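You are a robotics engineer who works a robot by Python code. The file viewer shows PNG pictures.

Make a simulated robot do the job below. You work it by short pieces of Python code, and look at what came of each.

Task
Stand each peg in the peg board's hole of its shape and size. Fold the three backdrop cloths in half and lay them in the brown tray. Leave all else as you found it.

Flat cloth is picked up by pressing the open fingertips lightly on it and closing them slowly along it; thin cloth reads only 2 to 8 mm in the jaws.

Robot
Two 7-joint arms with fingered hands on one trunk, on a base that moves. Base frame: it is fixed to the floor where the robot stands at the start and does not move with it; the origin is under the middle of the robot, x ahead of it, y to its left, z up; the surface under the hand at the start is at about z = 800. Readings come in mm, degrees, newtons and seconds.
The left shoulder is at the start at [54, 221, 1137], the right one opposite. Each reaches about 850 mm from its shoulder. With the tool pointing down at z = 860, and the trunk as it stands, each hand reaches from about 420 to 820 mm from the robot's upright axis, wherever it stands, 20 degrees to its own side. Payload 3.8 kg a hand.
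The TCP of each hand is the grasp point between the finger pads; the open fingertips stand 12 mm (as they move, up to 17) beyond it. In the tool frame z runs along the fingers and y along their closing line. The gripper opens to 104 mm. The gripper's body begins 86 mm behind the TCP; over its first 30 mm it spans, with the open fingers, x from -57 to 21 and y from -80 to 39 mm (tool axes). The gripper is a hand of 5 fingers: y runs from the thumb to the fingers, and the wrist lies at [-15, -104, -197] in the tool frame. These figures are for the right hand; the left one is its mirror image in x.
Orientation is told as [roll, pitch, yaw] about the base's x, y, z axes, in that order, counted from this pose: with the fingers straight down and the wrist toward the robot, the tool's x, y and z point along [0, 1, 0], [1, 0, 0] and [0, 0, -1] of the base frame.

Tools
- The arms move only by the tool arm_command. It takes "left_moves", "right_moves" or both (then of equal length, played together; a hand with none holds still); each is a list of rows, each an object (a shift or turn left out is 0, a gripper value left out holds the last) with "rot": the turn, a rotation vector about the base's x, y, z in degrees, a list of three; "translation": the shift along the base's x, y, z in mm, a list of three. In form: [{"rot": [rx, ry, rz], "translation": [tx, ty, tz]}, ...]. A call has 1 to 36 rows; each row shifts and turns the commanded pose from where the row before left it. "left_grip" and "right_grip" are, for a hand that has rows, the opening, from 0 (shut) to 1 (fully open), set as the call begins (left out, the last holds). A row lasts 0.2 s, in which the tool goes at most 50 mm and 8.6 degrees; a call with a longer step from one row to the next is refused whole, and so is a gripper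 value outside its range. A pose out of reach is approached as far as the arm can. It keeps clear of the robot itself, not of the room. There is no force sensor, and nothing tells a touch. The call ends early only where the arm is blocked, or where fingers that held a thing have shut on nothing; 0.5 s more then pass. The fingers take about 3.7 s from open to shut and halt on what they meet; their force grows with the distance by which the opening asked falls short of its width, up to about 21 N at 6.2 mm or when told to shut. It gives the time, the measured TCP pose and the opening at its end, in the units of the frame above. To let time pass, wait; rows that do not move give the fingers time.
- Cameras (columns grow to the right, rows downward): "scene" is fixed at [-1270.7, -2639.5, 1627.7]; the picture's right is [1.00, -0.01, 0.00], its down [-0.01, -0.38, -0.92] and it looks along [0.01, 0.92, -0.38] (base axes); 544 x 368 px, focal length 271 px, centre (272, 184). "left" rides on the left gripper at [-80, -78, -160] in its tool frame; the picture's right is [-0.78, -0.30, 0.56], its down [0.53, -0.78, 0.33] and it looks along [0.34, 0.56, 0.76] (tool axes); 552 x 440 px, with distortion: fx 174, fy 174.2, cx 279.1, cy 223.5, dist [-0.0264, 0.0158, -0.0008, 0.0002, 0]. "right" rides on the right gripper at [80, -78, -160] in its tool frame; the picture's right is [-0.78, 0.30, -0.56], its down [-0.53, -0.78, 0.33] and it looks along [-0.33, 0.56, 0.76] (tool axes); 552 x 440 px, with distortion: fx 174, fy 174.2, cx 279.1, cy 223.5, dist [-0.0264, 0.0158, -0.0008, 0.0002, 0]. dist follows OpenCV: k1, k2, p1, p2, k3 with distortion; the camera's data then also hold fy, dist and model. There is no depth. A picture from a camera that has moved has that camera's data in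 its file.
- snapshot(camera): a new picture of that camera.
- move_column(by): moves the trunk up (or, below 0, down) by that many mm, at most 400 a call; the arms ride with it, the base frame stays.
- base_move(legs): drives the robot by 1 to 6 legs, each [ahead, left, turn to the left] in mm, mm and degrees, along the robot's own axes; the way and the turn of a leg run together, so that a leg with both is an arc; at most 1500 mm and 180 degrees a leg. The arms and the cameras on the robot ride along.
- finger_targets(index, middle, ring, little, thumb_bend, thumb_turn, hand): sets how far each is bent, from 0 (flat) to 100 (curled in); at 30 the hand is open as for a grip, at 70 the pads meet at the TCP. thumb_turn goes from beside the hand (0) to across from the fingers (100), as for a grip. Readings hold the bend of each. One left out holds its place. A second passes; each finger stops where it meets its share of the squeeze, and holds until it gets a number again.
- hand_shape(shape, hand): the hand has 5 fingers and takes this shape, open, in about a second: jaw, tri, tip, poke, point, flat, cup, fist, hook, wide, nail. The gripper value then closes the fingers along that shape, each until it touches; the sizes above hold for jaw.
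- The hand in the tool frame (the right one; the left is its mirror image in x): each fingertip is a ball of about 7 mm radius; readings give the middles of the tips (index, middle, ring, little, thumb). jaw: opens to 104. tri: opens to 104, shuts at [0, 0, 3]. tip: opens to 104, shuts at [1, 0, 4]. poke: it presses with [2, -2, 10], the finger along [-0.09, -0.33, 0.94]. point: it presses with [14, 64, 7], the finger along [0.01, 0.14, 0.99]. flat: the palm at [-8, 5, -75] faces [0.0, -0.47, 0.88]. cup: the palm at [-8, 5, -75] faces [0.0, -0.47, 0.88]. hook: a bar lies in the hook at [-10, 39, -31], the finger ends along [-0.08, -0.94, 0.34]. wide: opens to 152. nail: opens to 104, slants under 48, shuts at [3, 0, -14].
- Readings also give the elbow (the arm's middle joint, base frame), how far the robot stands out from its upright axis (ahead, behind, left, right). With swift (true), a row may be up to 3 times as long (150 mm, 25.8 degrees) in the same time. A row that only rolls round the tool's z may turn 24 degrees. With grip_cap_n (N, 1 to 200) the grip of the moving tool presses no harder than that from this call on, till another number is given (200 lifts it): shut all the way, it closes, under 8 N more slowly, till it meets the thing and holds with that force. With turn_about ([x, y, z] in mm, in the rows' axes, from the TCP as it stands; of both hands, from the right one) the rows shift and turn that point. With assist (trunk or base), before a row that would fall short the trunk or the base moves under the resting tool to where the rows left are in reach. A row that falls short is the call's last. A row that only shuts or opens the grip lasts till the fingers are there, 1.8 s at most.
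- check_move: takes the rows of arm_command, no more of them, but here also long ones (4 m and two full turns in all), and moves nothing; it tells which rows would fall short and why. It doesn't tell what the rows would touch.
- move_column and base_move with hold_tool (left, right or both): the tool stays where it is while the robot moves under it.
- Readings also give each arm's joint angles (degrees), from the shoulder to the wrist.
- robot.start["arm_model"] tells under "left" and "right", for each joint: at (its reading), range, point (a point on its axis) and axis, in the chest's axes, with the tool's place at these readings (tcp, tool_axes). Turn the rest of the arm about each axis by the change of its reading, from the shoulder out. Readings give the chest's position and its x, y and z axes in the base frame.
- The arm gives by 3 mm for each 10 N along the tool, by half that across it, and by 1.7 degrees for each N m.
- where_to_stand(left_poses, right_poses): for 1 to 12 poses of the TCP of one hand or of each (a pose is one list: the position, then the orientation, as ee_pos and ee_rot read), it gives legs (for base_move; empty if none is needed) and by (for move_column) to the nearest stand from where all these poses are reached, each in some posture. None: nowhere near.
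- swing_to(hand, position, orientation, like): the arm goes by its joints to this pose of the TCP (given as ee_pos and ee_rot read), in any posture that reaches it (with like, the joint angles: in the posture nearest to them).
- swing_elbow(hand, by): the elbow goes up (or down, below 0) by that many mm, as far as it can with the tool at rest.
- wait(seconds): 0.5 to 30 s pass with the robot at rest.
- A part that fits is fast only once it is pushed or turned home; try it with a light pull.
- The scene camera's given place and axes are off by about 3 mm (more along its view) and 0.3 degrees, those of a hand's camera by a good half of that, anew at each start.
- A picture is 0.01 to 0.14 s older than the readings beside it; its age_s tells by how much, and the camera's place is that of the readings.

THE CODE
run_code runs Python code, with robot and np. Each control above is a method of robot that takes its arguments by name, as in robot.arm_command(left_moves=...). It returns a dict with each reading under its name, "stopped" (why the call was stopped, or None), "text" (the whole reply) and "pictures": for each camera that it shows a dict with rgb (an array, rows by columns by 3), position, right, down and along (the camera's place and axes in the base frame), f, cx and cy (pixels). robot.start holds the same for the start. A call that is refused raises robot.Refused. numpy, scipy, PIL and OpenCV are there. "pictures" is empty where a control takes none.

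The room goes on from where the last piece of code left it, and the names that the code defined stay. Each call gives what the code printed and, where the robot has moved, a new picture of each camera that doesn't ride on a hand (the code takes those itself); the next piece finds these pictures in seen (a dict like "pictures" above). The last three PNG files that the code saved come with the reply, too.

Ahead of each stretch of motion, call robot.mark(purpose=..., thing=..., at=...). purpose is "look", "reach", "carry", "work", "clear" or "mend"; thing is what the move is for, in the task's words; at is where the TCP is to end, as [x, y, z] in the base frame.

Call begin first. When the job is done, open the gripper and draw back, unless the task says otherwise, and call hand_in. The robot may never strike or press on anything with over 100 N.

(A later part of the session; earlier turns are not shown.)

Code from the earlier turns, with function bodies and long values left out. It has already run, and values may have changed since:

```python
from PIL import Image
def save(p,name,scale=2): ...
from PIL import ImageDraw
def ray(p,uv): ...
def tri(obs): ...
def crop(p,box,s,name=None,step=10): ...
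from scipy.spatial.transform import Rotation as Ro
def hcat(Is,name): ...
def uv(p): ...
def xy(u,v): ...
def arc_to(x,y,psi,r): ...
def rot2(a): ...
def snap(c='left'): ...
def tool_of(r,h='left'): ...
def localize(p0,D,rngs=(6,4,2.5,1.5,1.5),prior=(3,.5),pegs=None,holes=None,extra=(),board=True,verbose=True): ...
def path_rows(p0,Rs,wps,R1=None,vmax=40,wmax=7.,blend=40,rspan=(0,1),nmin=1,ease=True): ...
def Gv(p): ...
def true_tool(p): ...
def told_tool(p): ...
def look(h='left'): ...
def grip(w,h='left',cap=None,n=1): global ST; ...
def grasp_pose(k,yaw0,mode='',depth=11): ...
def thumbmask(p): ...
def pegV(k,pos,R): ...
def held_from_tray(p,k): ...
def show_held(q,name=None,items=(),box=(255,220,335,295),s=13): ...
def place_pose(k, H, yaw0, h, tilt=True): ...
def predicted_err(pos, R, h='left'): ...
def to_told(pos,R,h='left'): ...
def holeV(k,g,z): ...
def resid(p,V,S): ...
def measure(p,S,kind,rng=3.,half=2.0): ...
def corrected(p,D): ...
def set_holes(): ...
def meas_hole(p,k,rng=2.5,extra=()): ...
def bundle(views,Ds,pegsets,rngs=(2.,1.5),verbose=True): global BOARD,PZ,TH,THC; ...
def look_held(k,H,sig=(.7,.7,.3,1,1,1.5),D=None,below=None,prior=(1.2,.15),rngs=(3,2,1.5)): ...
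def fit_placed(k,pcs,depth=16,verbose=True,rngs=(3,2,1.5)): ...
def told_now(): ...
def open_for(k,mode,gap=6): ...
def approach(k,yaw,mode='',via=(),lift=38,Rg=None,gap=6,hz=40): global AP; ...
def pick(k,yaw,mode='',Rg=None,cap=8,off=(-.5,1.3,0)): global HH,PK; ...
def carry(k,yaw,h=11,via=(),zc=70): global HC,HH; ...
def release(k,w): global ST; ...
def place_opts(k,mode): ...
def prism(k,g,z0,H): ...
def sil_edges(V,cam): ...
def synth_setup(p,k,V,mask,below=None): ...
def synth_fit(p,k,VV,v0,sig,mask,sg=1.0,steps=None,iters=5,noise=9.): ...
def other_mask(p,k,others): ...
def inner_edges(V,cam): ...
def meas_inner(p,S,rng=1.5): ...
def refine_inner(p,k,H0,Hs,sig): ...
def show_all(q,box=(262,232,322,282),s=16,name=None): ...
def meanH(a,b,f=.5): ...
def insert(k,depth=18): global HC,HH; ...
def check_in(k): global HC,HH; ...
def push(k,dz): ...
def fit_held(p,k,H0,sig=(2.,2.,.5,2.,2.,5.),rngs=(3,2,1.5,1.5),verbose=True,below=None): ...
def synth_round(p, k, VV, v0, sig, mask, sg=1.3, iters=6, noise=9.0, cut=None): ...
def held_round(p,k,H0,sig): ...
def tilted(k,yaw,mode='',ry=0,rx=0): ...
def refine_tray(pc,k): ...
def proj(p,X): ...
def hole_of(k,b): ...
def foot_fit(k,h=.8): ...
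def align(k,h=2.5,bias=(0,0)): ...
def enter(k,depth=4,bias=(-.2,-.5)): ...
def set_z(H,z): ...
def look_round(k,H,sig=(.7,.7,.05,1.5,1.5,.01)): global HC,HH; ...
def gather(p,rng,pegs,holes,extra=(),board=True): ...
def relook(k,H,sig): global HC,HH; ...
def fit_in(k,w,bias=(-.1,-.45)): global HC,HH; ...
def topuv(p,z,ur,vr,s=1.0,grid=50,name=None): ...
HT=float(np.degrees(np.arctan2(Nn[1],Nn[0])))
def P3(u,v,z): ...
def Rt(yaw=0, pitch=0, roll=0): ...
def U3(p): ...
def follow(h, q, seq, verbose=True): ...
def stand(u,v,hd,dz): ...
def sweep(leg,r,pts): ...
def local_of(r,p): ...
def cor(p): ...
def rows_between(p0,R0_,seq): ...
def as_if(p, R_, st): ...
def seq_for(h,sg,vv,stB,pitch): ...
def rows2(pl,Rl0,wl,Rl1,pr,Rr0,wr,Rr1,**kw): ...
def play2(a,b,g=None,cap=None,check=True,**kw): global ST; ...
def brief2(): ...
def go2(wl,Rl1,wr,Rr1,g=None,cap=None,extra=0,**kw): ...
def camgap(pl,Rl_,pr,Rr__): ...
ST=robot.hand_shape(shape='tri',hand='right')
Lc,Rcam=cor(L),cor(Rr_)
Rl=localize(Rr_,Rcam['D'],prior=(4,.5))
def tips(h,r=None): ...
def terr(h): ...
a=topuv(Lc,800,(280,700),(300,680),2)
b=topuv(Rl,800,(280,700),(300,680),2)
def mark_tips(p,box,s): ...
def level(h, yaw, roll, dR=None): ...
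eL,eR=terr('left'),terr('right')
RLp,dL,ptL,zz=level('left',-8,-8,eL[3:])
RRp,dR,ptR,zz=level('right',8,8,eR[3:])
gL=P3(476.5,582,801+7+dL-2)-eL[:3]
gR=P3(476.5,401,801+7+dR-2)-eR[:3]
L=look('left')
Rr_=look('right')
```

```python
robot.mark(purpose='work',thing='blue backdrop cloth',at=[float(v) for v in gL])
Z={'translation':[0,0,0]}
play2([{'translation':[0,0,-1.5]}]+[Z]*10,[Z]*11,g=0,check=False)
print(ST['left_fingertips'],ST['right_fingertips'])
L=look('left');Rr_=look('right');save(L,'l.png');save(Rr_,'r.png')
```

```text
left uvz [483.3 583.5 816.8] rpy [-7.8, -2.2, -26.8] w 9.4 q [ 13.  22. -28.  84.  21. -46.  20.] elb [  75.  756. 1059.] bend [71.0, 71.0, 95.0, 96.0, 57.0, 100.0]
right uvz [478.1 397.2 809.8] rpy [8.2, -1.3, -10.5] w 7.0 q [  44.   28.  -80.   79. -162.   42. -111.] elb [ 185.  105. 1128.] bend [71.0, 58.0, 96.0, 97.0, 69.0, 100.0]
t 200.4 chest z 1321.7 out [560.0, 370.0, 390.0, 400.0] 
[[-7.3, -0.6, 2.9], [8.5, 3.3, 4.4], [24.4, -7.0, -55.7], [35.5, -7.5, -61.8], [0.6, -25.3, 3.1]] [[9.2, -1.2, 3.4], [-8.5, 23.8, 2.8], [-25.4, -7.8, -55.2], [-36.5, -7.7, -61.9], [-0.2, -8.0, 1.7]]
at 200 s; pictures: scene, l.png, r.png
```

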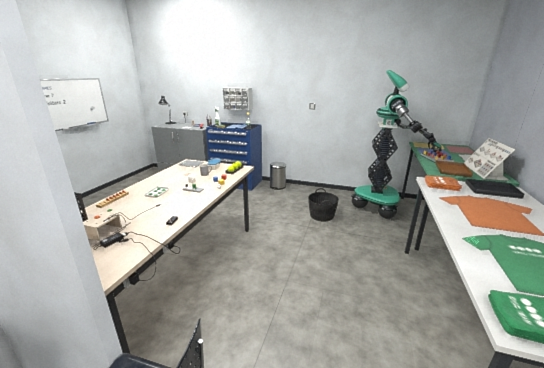

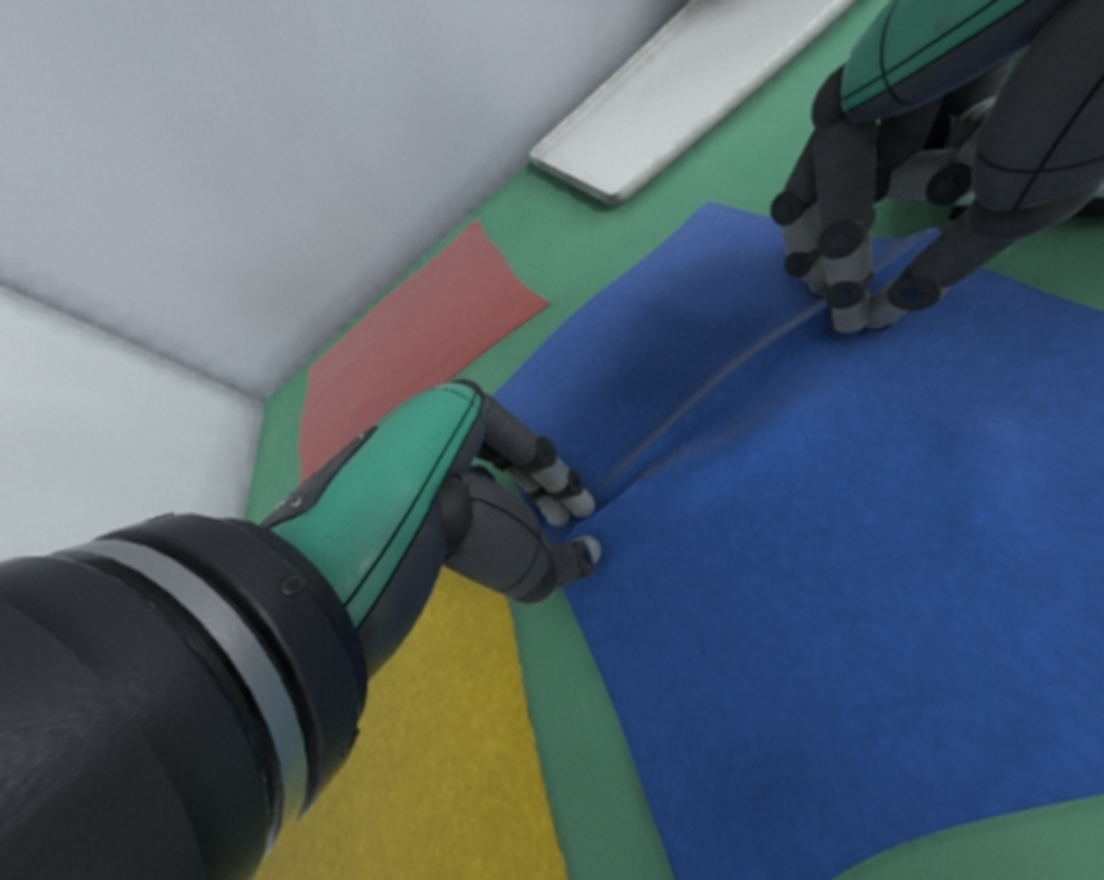

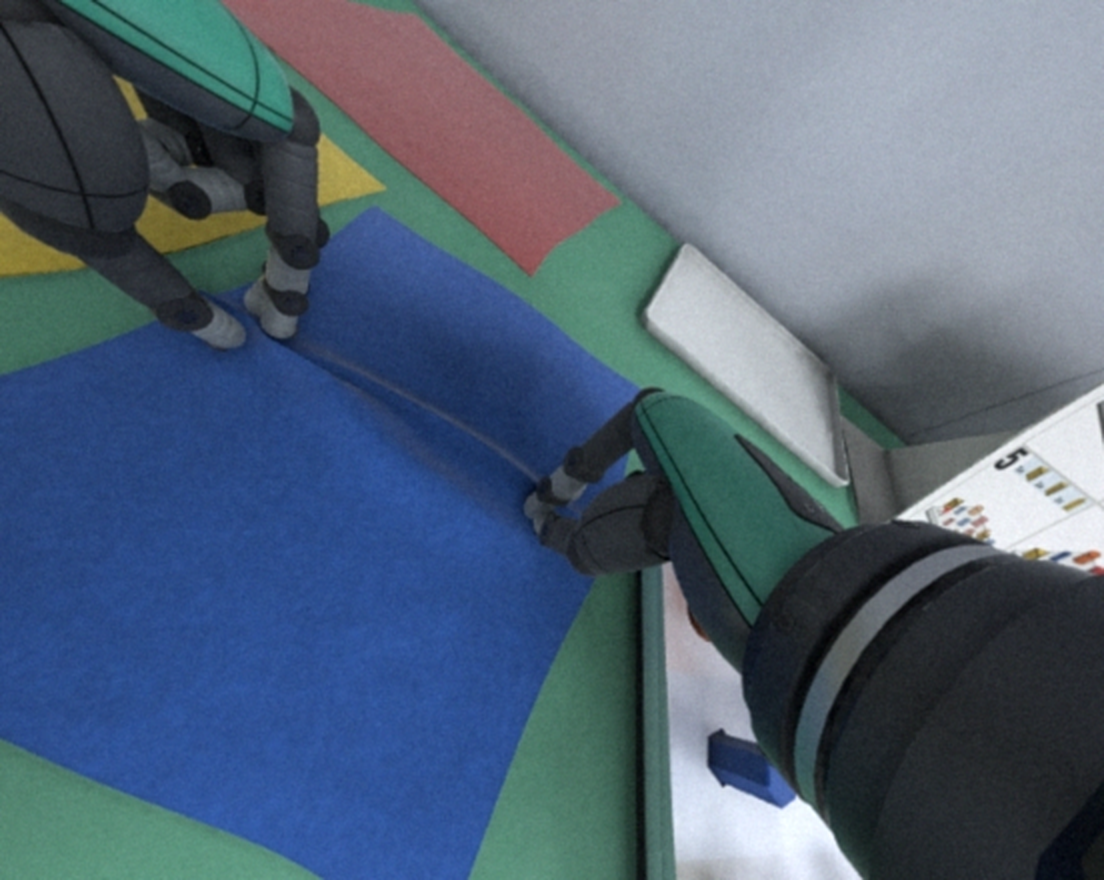

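```python
hcat([crop(L,(370,80,500,190),6),crop(L,(250,225,330,305),8)],'a.png')
hcat([crop(Rr_,(70,110,200,210),6),crop(Rr_,(240,215,320,295),8)],'b.png')
Lc,Rcam=cor(L),cor(Rr_)
a=topuv(Lc,800,(280,700),(300,680),2);b=topuv(Rcam,800,(280,700),(300,680),2);hcat([a,b],'t.png')
```

```text
at 200 s; pictures: a.png, b.png, t.png
```

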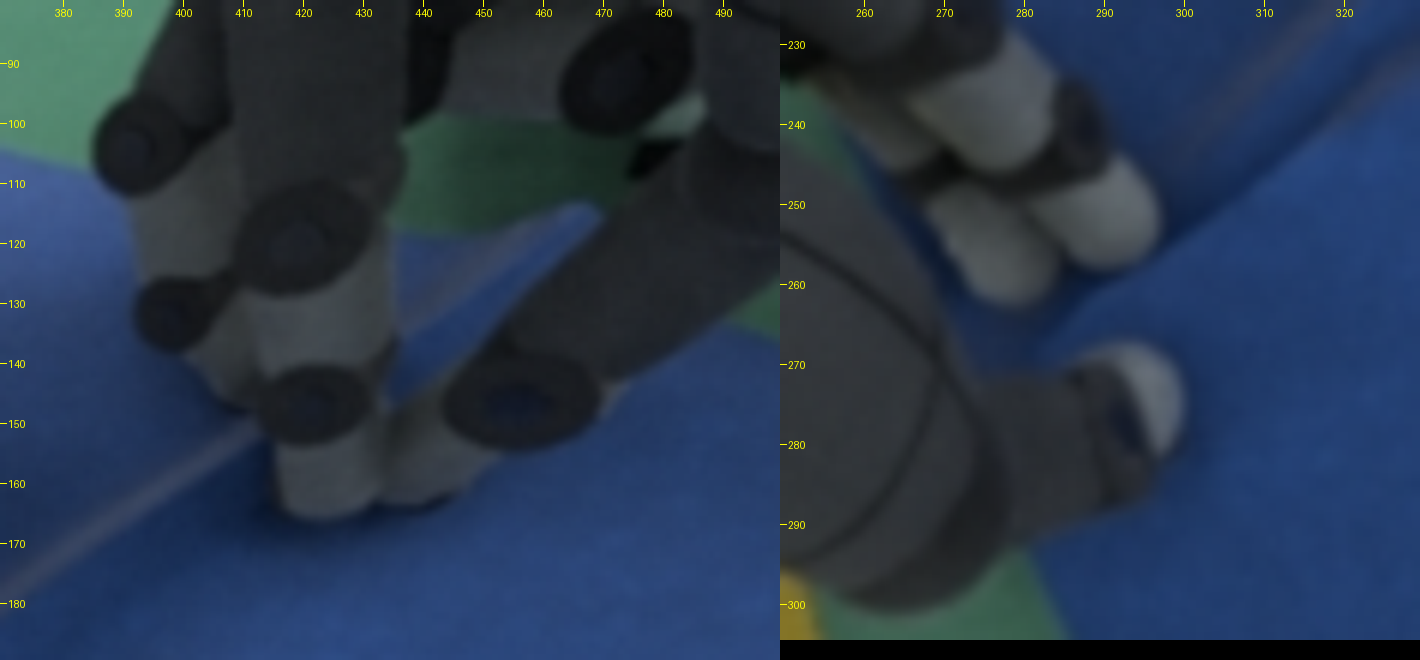

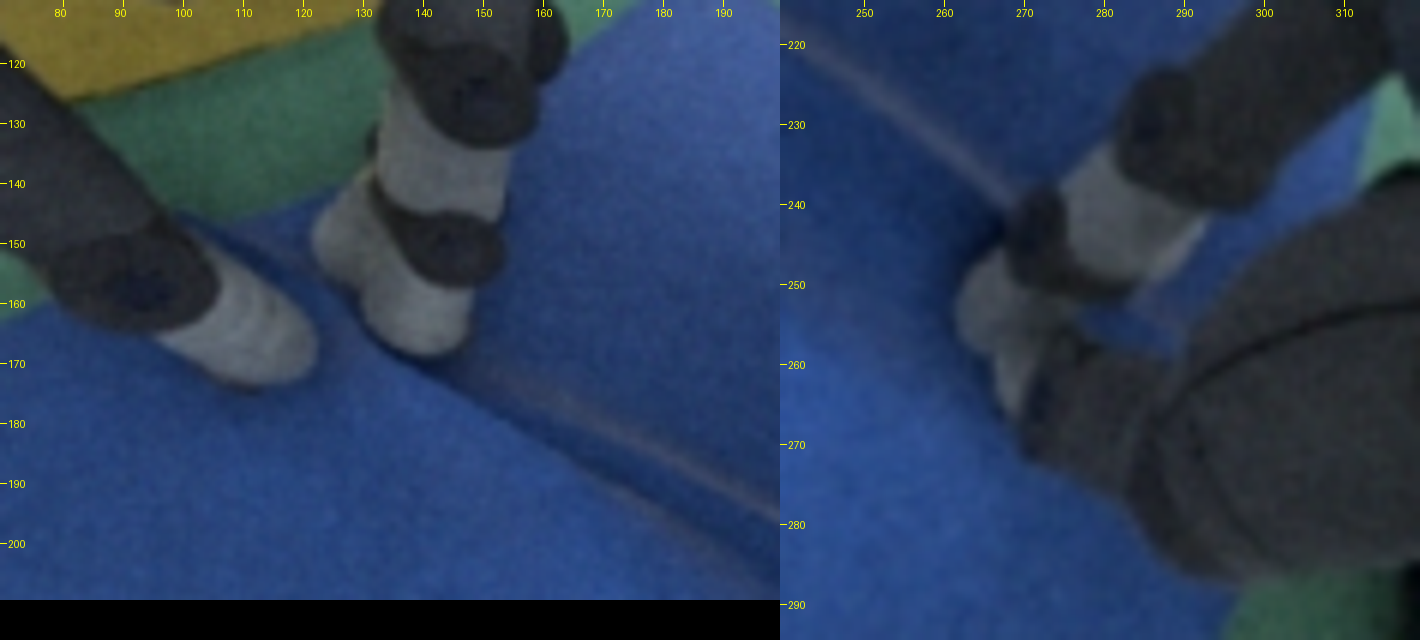

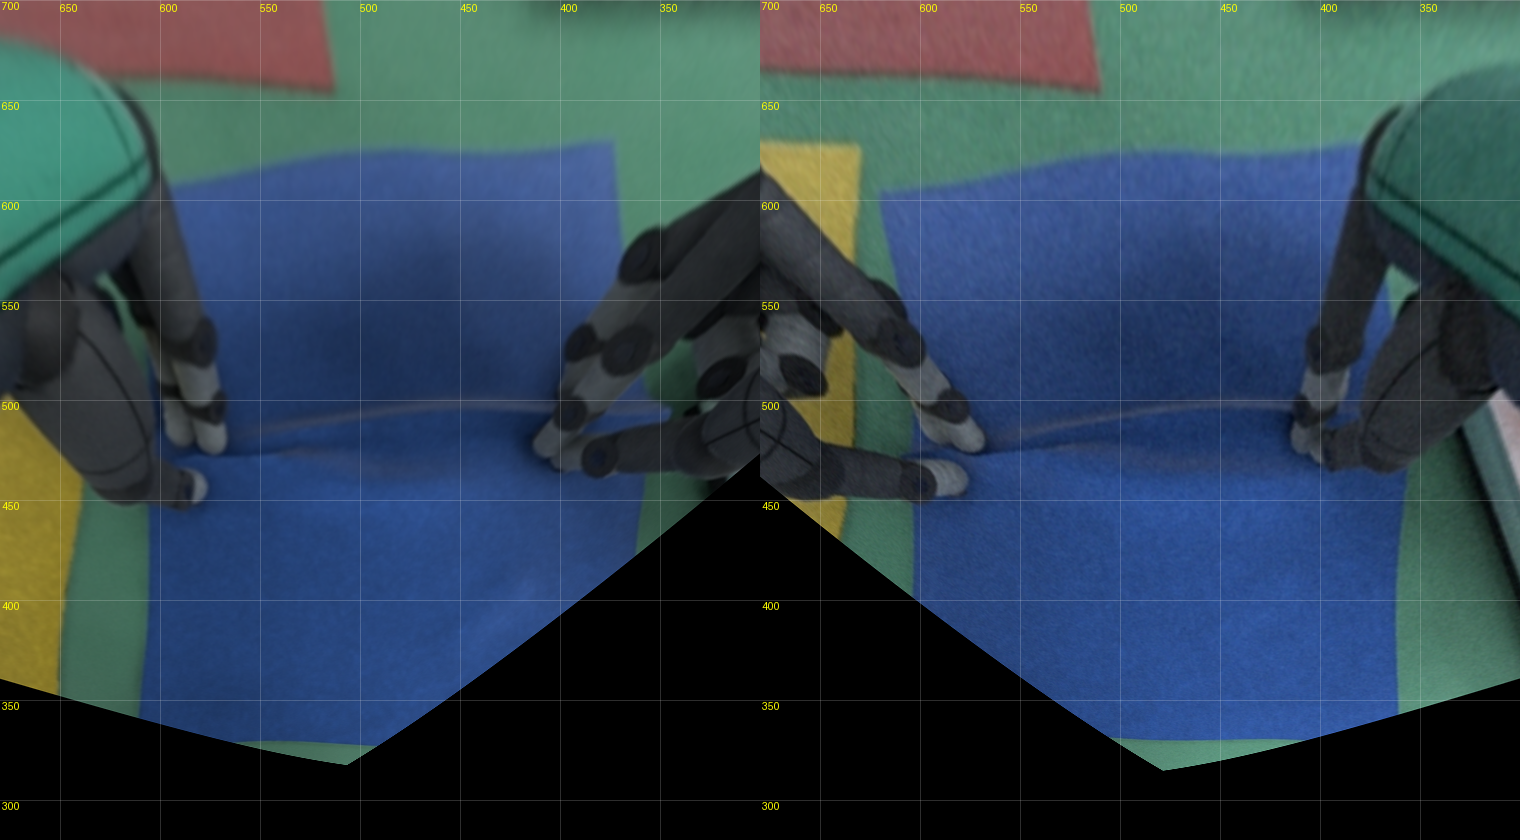

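```python
play2([{'translation':[0,0,.8]},{'translation':[0,0,.7]}]+[Z]*3,[{'translation':[0,0,.6]},{'translation':[0,0,.5]}]+[Z]*3,g=0,check=False)
print(ST['left_fingertips'],ST['right_fingertips'])
L=look('left');Rr_=look('right');save(L,'l.png');save(Rr_,'r.png')
```

```text
left uvz [482.5 583.7 817. ] rpy [-7.9, -1.8, -26.7] w 0.0 q [ 13.  22. -28.  84.  21. -46.  20.] elb [  75.  757. 1059.] bend [72.0, 73.0, 100.0, 100.0, 62.0, 100.0]
right uvz [478.3 396.9 809.5] rpy [8.2, -1.3, -10.5] w 2.0 q [  44.   28.  -80.   80. -162.   42. -111.] elb [ 184.  104. 1128.] bend [72.0, 65.0, 100.0, 100.0, 74.0, 100.0]
t 202.1 chest z 1321.8 out [560.0, 370.0, 400.0, 400.0] 
[[-8.5, -2.1, 2.4], [8.8, -3.3, 1.9], [24.8, -4.3, -64.8], [37.1, -5.2, -70.4], [-1.7, -13.9, 1.6]] [[6.7, -4.8, 2.3], [-8.5, 16.5, 1.3], [-24.6, -4.1, -65.4], [-36.7, -6.5, -71.6], [-3.1, 2.8, -0.3]]
at 202 s; pictures: scene, l.png, r.png
```

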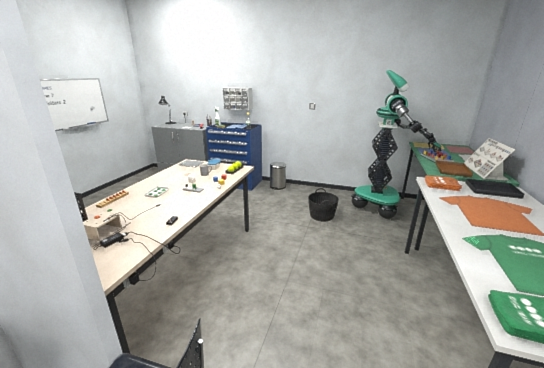

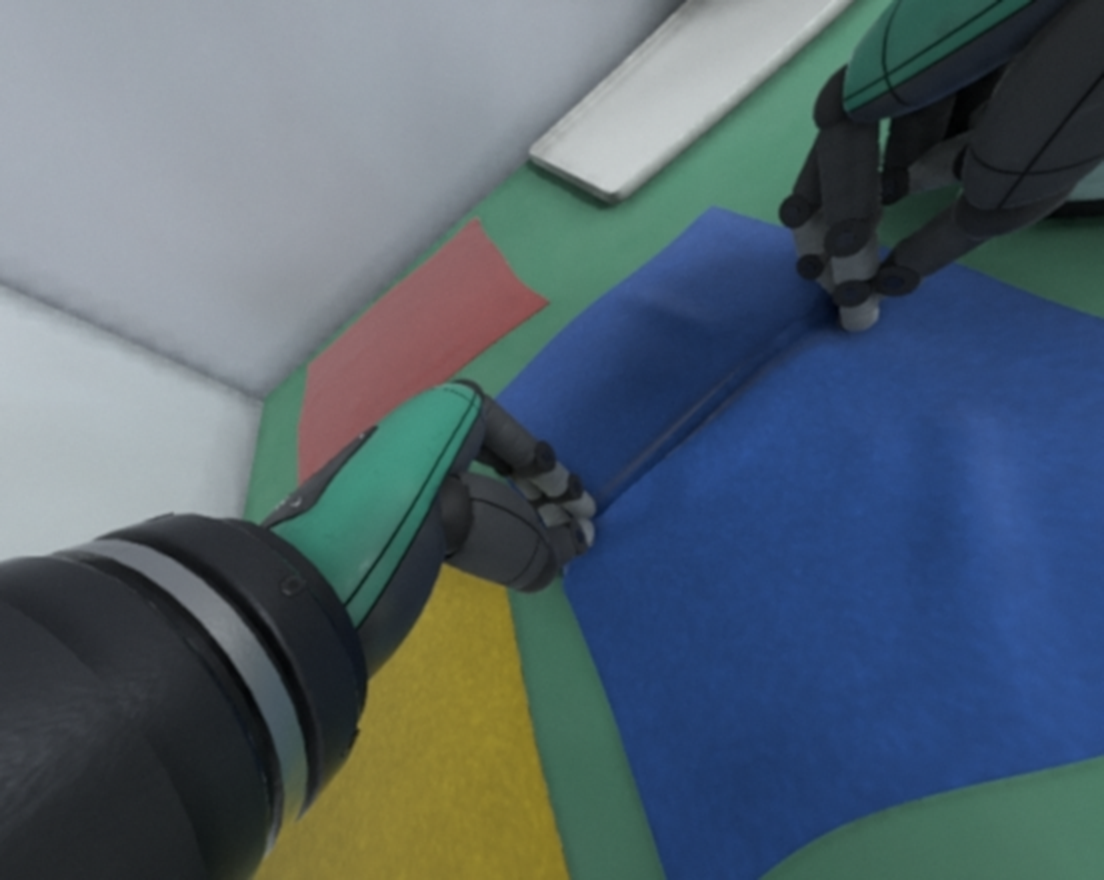

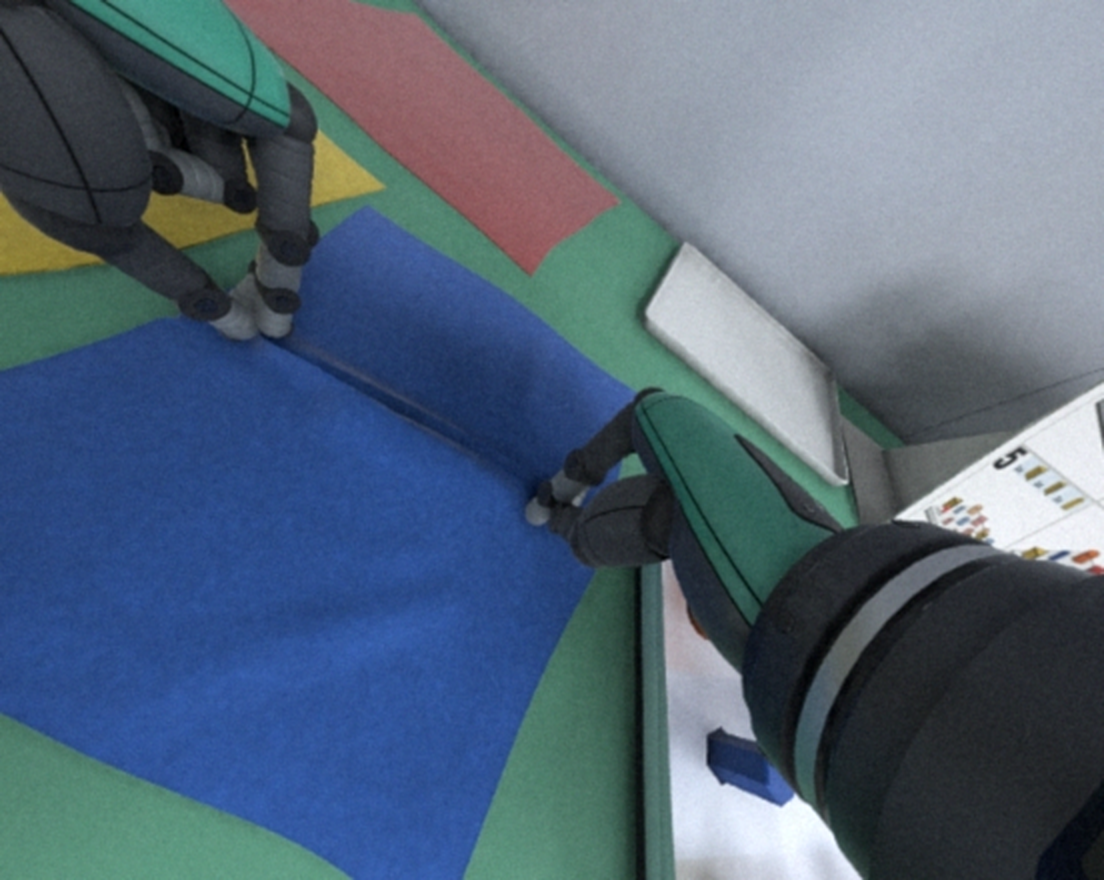

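```python
up=[{'translation':[0,0,z]} for z in(2,4,6,9,11,11,7)]
robot.mark(purpose='work',thing='blue backdrop cloth',at=[float(v) for v in gL+[0,0,50]])
play2(up,up,check=False)
print(ST['left_fingertips'],ST['right_fingertips'])
L=look('left');Rr_=look('right');save(L,'l.png');save(Rr_,'r.png')
```

```text
left uvz [482.4 583.9 865.8] rpy [-7.8, -1.8, -26.7] w 0.0 q [ 13.  25. -27.  93.  22. -54.  21.] elb [  74.  768. 1063.] bend [71.0, 73.0, 100.0, 100.0, 64.0, 100.0]
right uvz [478.4 396.9 859.3] rpy [8.2, -1.3, -10.6] w 2.0 q [  46.   32.  -78.   89. -159.   49. -113.] elb [ 187.   87. 1142.] bend [72.0, 65.0, 100.0, 100.0, 74.0, 100.0]
t 203.9 chest z 1321.6 out [560.0, 370.0, 410.0, 420.0] 
[[-8.5, -2.1, 2.4], [9.7, -4.1, 1.2], [26.3, -3.8, -66.1], [36.9, -5.4, -70.9], [-2.2, -12.7, 2.1]] [[6.7, -4.8, 2.3], [-9.8, 16.9, 1.2], [-25.3, -3.4, -65.5], [-36.7, -6.5, -71.6], [-3.1, 2.8, -0.3]]
at 204 s; pictures: scene, l.png, r.png
```

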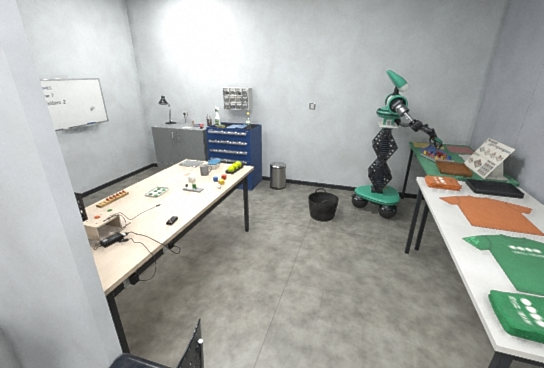

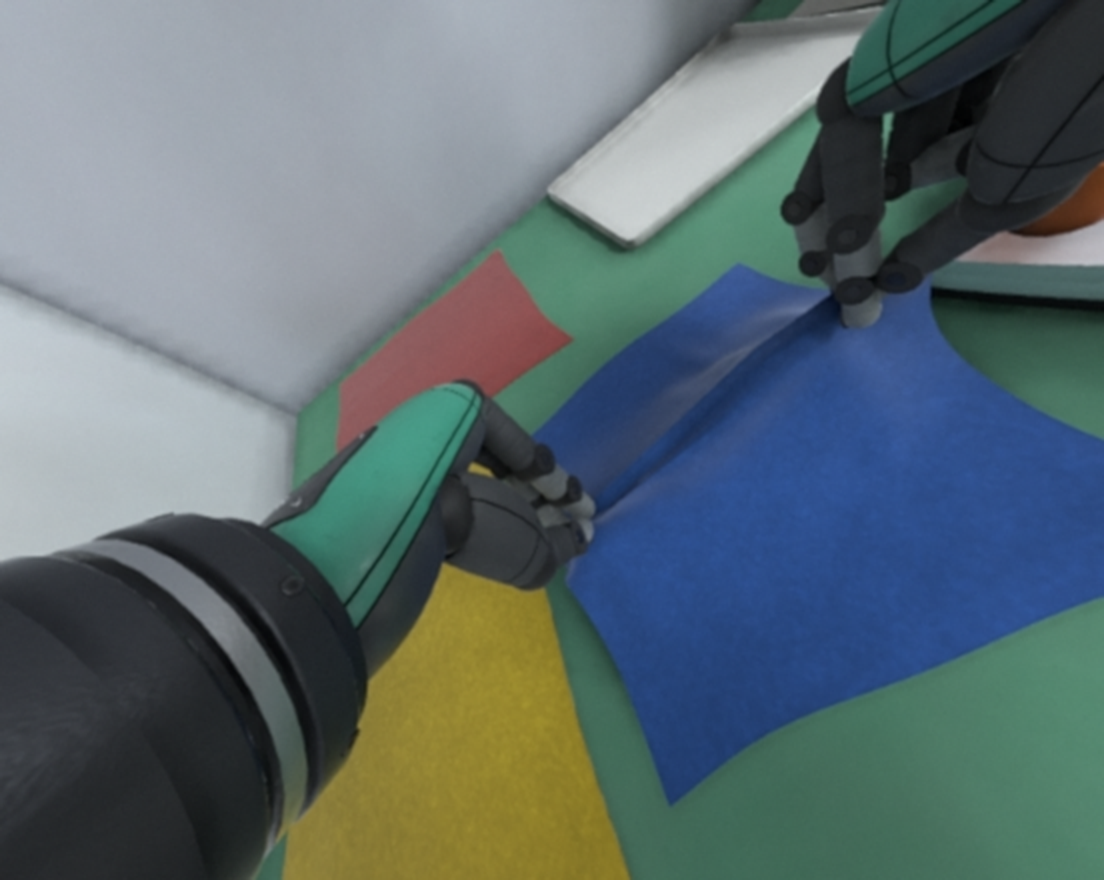

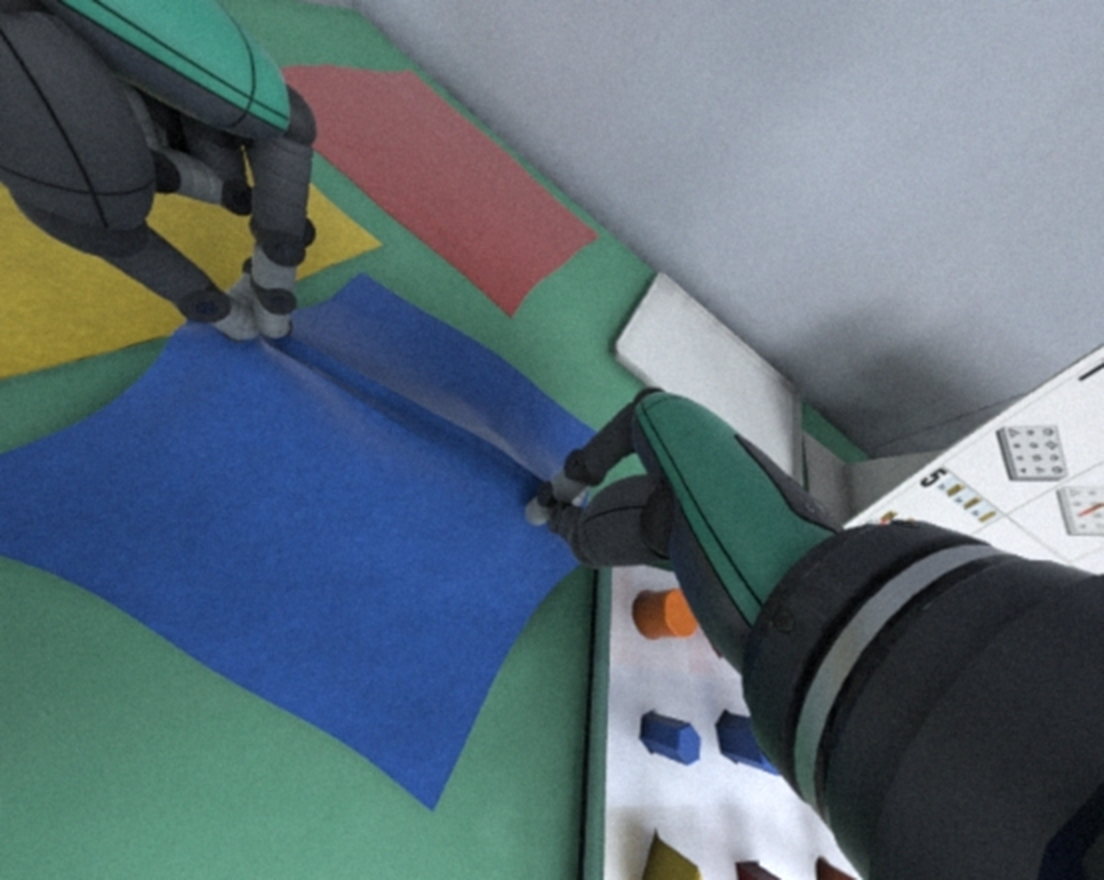

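```python
pl,Rl_=tool_of(ST,'left');pr,Rr__=tool_of(ST,'right')
robot.mark(purpose='work',thing='blue backdrop cloth',at=[float(v) for v in pl+[0,0,180]])
go2([pl+[0,0,180]],Rl_,[pr+[0,0,180]],Rr__,vmax=22)
L=look('left');Rr_=look('right');save(L,'l.png');save(Rr_,'r.png')
S=snap('scene');crop(S,(380,70,500,190),8,'s.png');
```

```text
left uvz [ 482.   583.7 1045.3] rpy [-7.9, -1.8, -26.7] w 0.0 q [ 25.  28. -22. 112.  30. -81.  26.] elb [ 121.  787. 1093.] bend [71.0, 73.0, 100.0, 100.0, 64.0, 100.0]
right uvz [ 478.3  397.5 1039.3] rpy [8.4, -1.4, -10.8] w 2.0 q [  60.   39.  -71.  108. -142.   69. -117.] elb [ 211.   56. 1206.] bend [72.0, 65.0, 100.0, 100.0, 74.0, 100.0]
t 206.4 chest z 1321.9 out [560.0, 370.0, 420.0, 450.0]
at 207 s; pictures: scene, l.png, r.png, s.png
```

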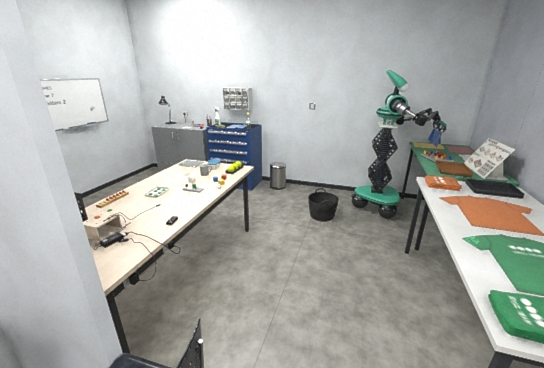

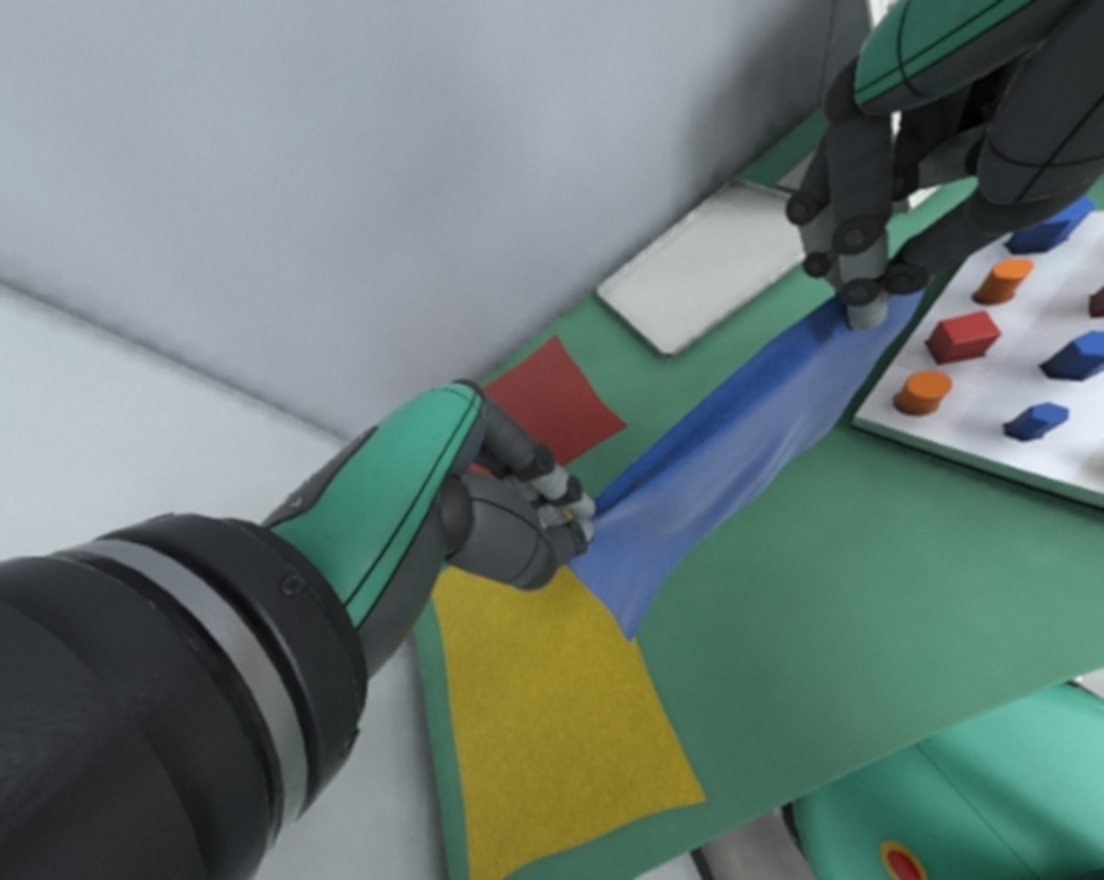

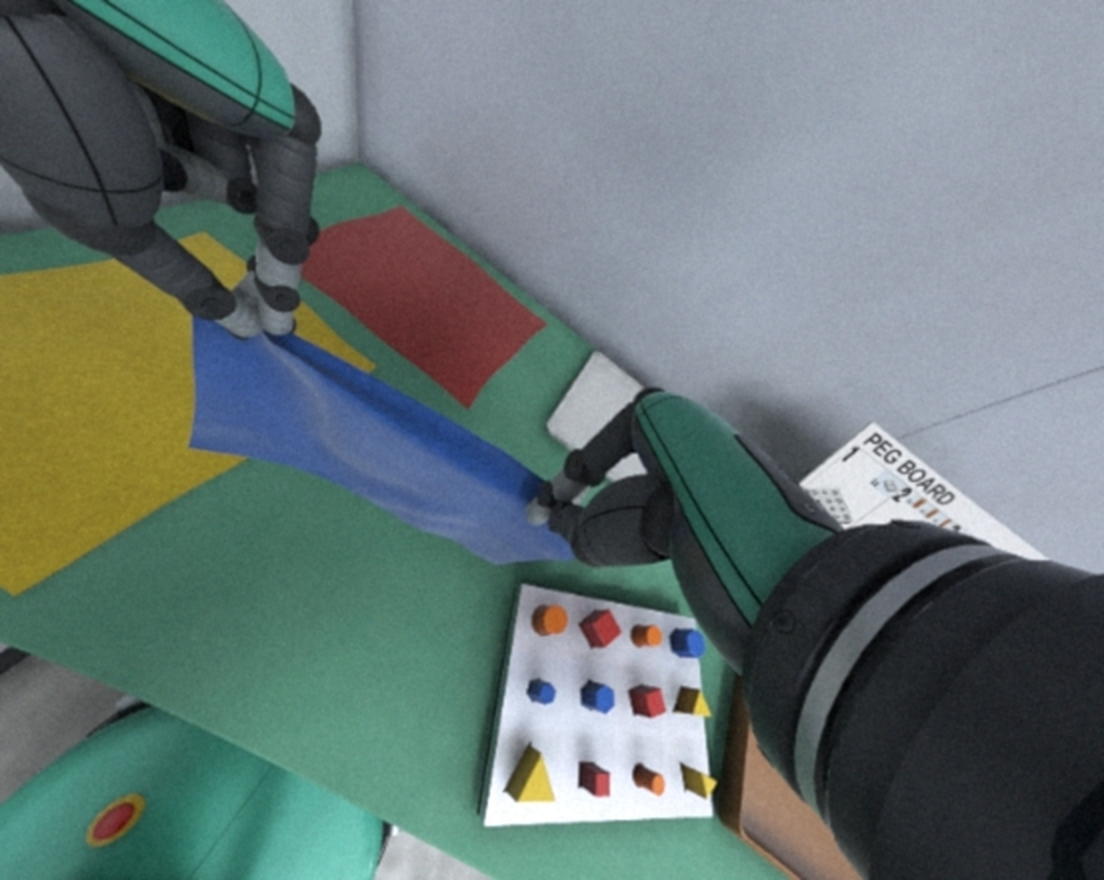

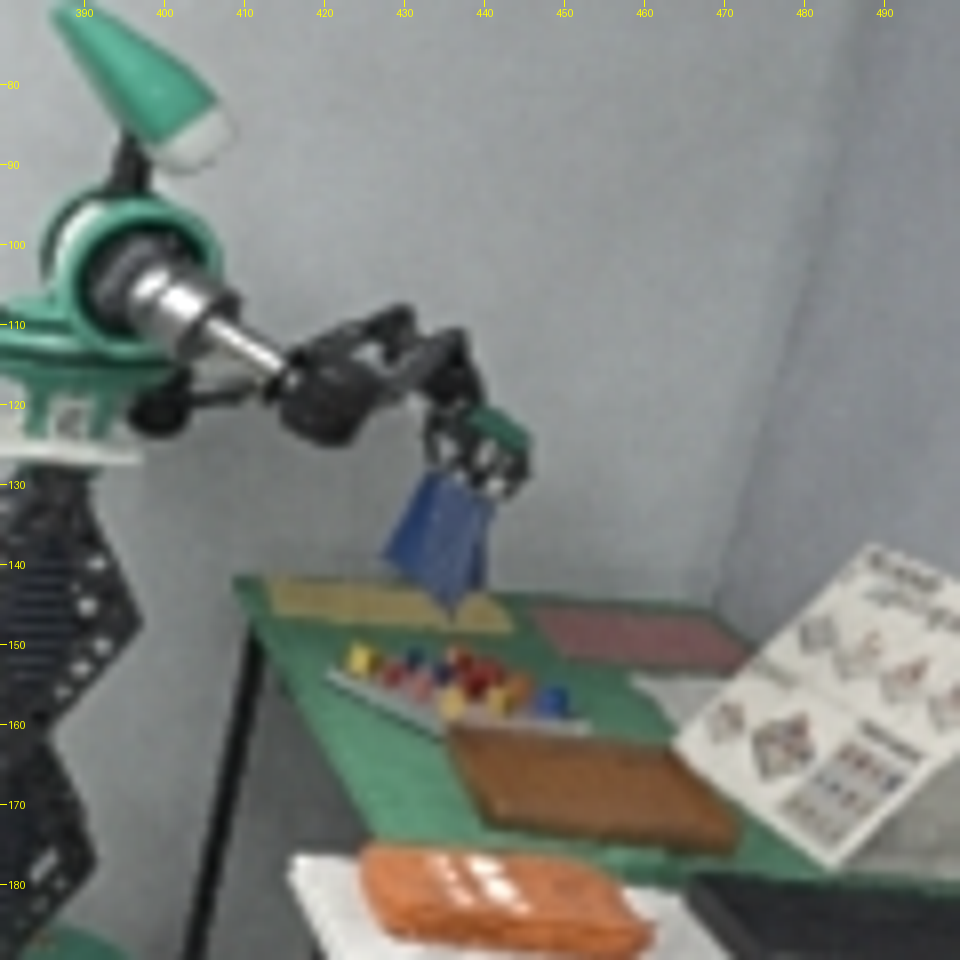

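```python
Lc,Rcam=cor(L),cor(Rr_)
Rl=localize(Rr_,Rcam['D'],prior=(4,.5));Ll=localize(L,Lc['D'],prior=(4,.5));print(Rcam['D'],Lc['D'])
def gam(I,g=.6):return Image.fromarray((255*(np.asarray(I)/255.)**g).astype(np.uint8))
gam(crop(L,(270,130,480,330),6)).save('a.png');gam(crop(Rr_,(80,140,310,300),6)).save('b.png')
print('tips L',[U3(x).round() for x in tips('left')+terr('left')[:3]],'R',[U3(x).round() for x in tips('right')+terr('right')[:3]])
```

```text
loc D [-4.79  3.12  3.69  0.16 -0.09  0.55] n 241 med 0.11 sd [1.25 0.74 0.58 0.1  0.17 0.05]
loc D [ 0.27  1.02 -7.7   0.1   0.97 -0.27] n 87 med 0.056 sd [2.16 2.38 1.89 0.36 0.33 0.1 ]
[-2.26  2.08  3.38  0.28  0.16  0.62] [-1.72  1.33 -6.64  0.03  0.79 -0.24]
tips L [array([ 475.,  574., 1037.]), array([ 475.,  592., 1036.]), array([ 465.,  581., 1036.])] R [array([ 470.,  407., 1039.]), array([ 493.,  393., 1037.]), array([ 479.,  398., 1040.])]
at 207 s; pictures: a.png, b.png
```

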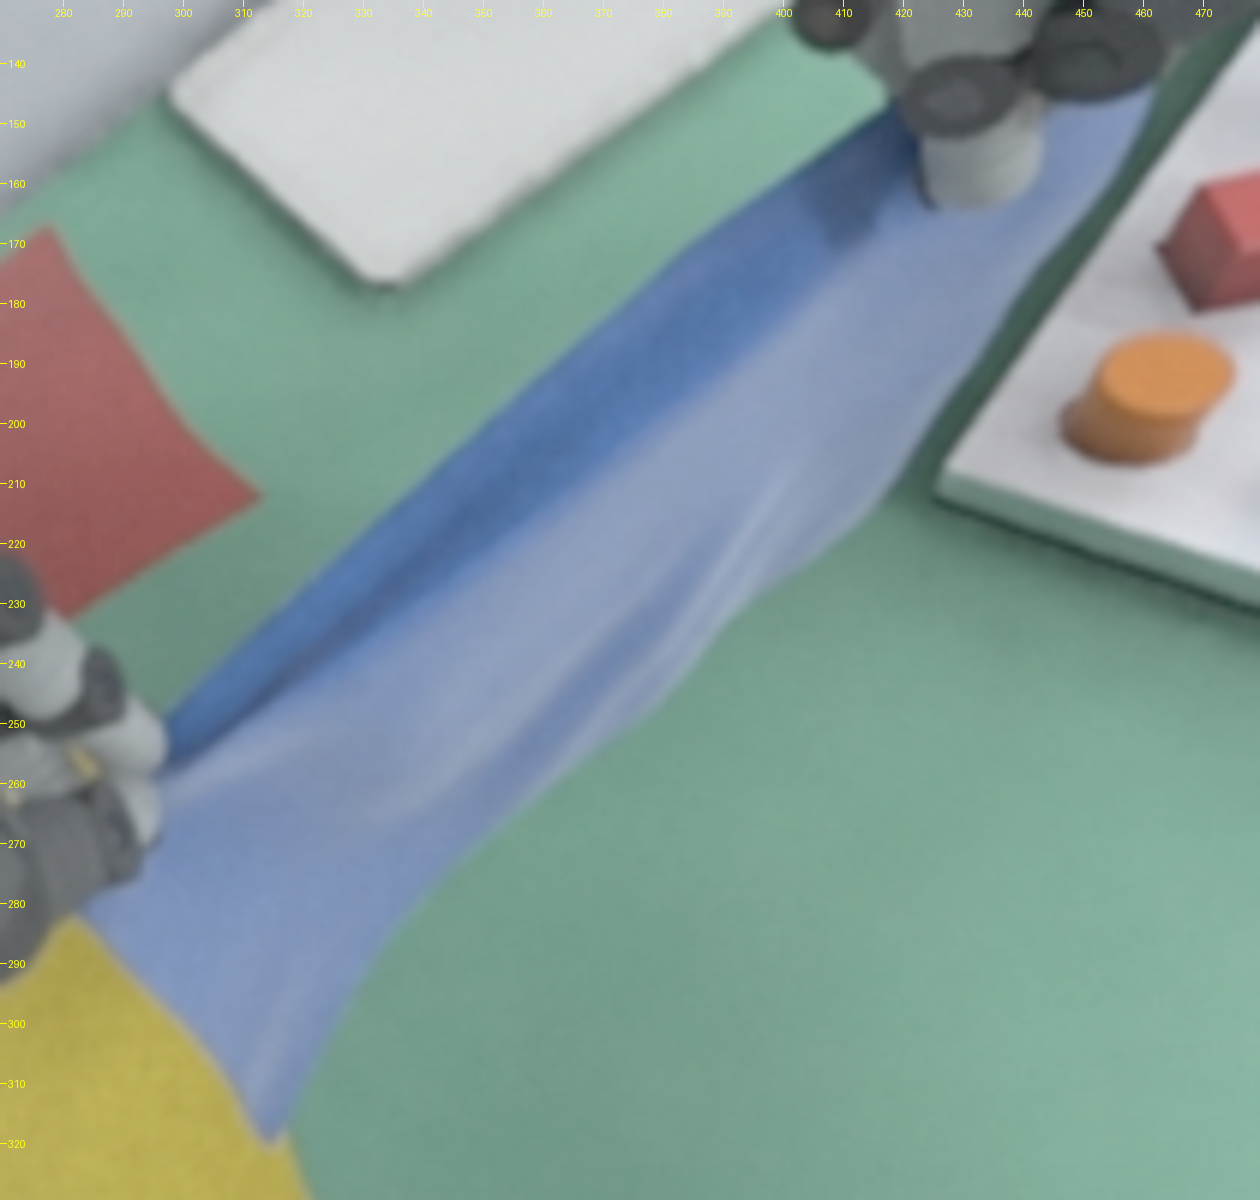

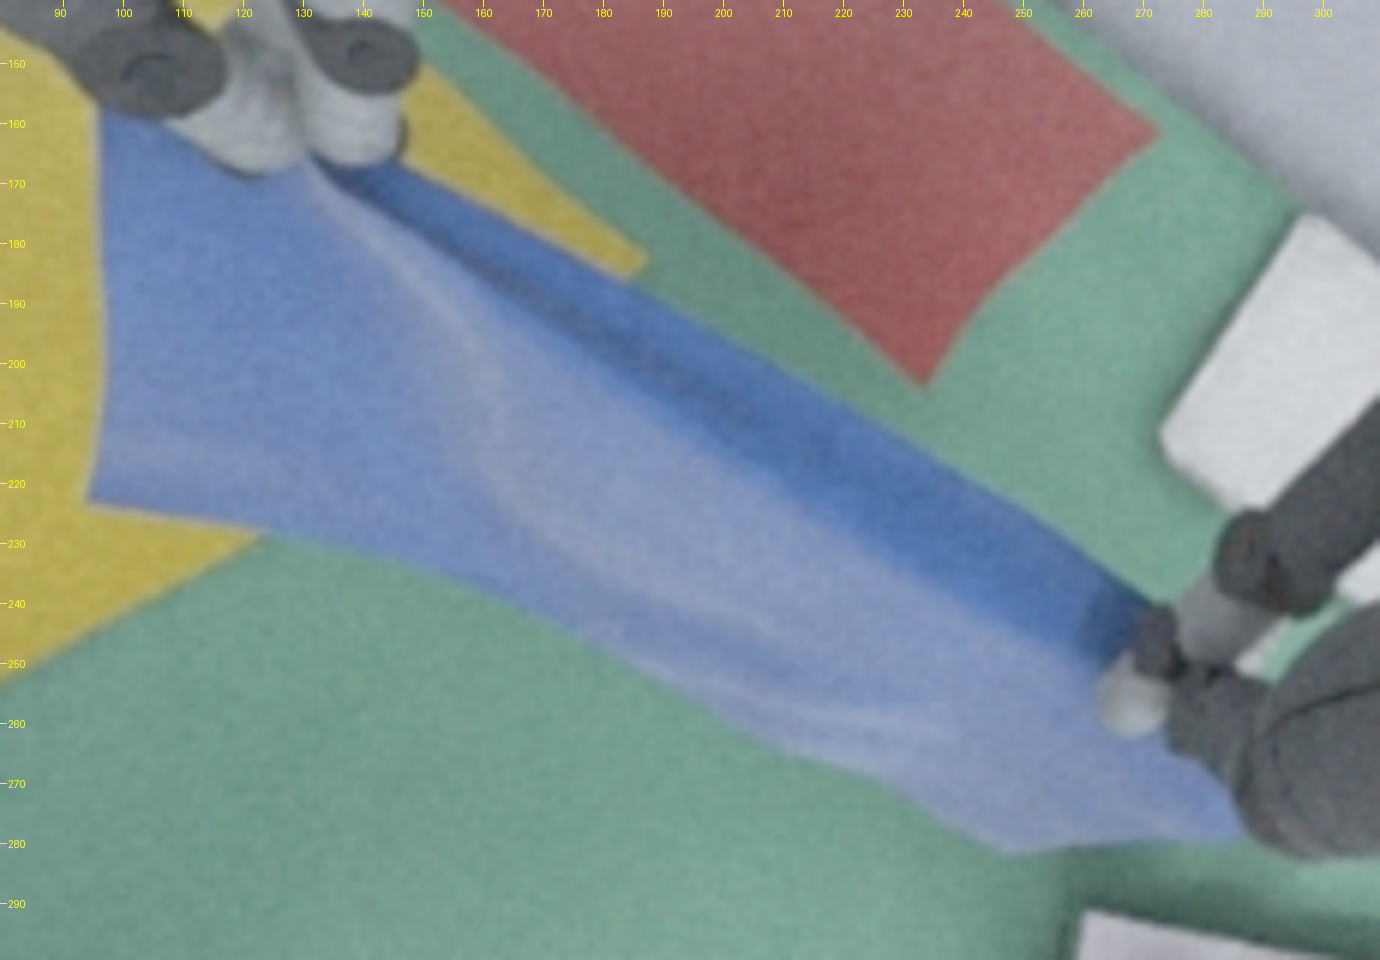

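```python
for a_,b_ in[((314.3,320.5),(93.8,223.2)),((415,215),(247,281.8))]:
    X_,r_=tri([(Lc,np.array(a_)),(Rcam,np.array(b_))]);print(U3(X_).round(),r_)
# epipolar scan of the right near corner along the lower outline in the left picture
out=np.array([(378,247),(385,239),(392,231),(398,226),(405,222),(415,215),(420,208),(426,199),(432,191),(440,179),(452,164)],float)
for a_ in out:
    X_,r_=tri([(Lc,a_),(Rcam,np.array((247,281.8)))]);print(a_,U3(X_).round(),r_)
Sc=S
for px in[(427.5,139),(436,147),(440,140),(433,129),(441,132)]:
    v=ray(Sc,np.array(px,float));o=np.array(Sc['position'])
    for vv in(365,600):
        t=(vv-uv(o)[1])/uv(v)[1];print(px,U3(o+t*v).round(),end=' ')
    print()
```

```text
[425. 622. 902.] [array([-0.2, -0.4]), array([-0.5,  0.3])]
[485. 383. 871.] [array([-0.3, -0.4]), array([-0.2,  0.4])]
[378. 247.] [715. 253. -12.] [array([ 0.5, -5. ]), array([-4.7,  1.3])]
[385. 239.] [647. 281. 266.] [array([-1.1, -2.2]), array([-1.7,  1.6])]
[392. 231.] [570. 330. 565.] [array([-0.6, -0.8]), array([-0.5,  0.7])]
[398. 226.] [534. 353. 696.] [array([-0.3, -0.4]), array([-0.3,  0.4])]
[405. 222.] [509. 368. 784.] [array([-0.5, -0.5]), array([-0.4,  0.5])]
[415. 215.] [485. 383. 871.] [array([-0.3, -0.4]), array([-0.2,  0.4])]
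[420. 208.] [475. 391. 914.] [array([0.9, 0.8]), array([ 0.5, -0.8])]
[426. 199.] [465. 398. 956.] [array([2.7, 2.1]), array([ 1.4, -2.5])]
[432. 191.] [458. 404. 986.] [array([4.4, 3.1]), array([ 2.1, -4. ])]
[440. 179.] [ 450.  410. 1019.] [array([7.6, 4.5]), array([ 3. , -6.3])]
[452. 164.] [ 443.  416. 1050.] [array([11.4,  5.7]), array([ 3.9, -8.9])]
(427.5, 139) [353. 365. 963.] (427.5, 139) [404. 600. 915.] 
(436, 147) [451. 365. 882.] (436, 147) [509. 600. 829.] 
(440, 140) [473. 365. 960.] (440, 140) [533. 600. 913.] 
(433, 129) [ 384.  365. 1073.] (433, 129) [ 437.  600. 1033.] 
(441, 132) [ 465.  365. 1046.] (441, 132) [ 524.  600. 1004.]
at 207 s; pictures: none, as the robot has not moved
```

```python
TRAY=np.array([512.5,-165.5,-3.8])
def TP(a,b,z):c=TRAY[:2]+rot2(TRAY[2])@np.array([a,b]);return P3(c[0],c[1],z)
def Rz(a):return Ro.from_euler('z',a,degrees=True).as_matrix()
pl,Rl_=tool_of(ST,'left');pr,Rr__=tool_of(ST,'right');sp=np.linalg.norm((pl+terr('left')[:3]-pr-terr('right')[:3])[:2]);print(sp)
stB=(10,-20,-12)
def lay_seq(b,Rh,dz,du):return [as_if(TP(a+du,b,z+dz),Rz(TRAY[2])@Rh,stB) for a,z in((-150,1065),(-150,960),(-40,925),(30,860),(72,818),(60,900))]
sl=lay_seq(9.5+sp/2+2,Rl_,6,5);sr=lay_seq(9.5-sp/2-4,Rr__,0,1.5)
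print(robot.check_move(left_moves=rows_between(pl,Rl_,sl),right_moves=rows_between(pr,Rr__,sr))['text'][:400])
print(U3(sl[0][0]),U3(sr[0][0]),np.linalg.norm(sl[0][0]-sr[0][0]),np.linalg.norm(pl-pr))
x,y=xy(stB[0],stB[1]);leg=arc_to(x,y,HT+stB[2],ST);print(leg)
sw=sweep(leg,ST,[(140,120),(140,-120),(0,0),local_of(ST,sr[0][0])]);print(sw[::4].round().tolist())
```

```text
181.18208293292182
every row is in reach
left fingertips at the last pose, as now bent (base frame): [[680.0, 308.0, 905.0], [683.0, 325.0, 903.0], [689.0, 350.0, 968.0], [692.0, 361.0, 971.0], [672.0, 318.0, 904.0]]
right fingertips at the last pose, as now bent (base frame): [[645.0, 137.0, 899.0], [665.0, 120.0, 897.0], [643.0, 96.0, 961.0], [640.0, 83.0, 965.0], [653.0, 127.0, 901.0]]
[ 339.79  483.76 1071.  ] [ 365.62  298.33 1065.  ] 187.31092379011753 186.25318789218082
[77.78522039894328, -451.6800211515938, -12.8]
[[[115.0, 558.0], [118.0, 318.0], [-23.0, 436.0], [366.0, 298.0]], [[135.0, 461.0], [128.0, 221.0], [-8.0, 345.0], [374.0, 190.0]], [[151.0, 364.0], [133.0, 124.0], [2.0, 254.0], [377.0, 82.0]], [[162.0, 265.0], [134.0, 27.0], [9.0, 163.0], [376.0, -26.0]], [[169.0, 167.0], [130.0, -70.0], [12.0, 72.0], [370.0, -133.0]], [[172.0, 68.0], [122.0, -166.0], [10.0, -20.0], [359.0, -241.0]]]
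at 208 s; pictures: scene
```

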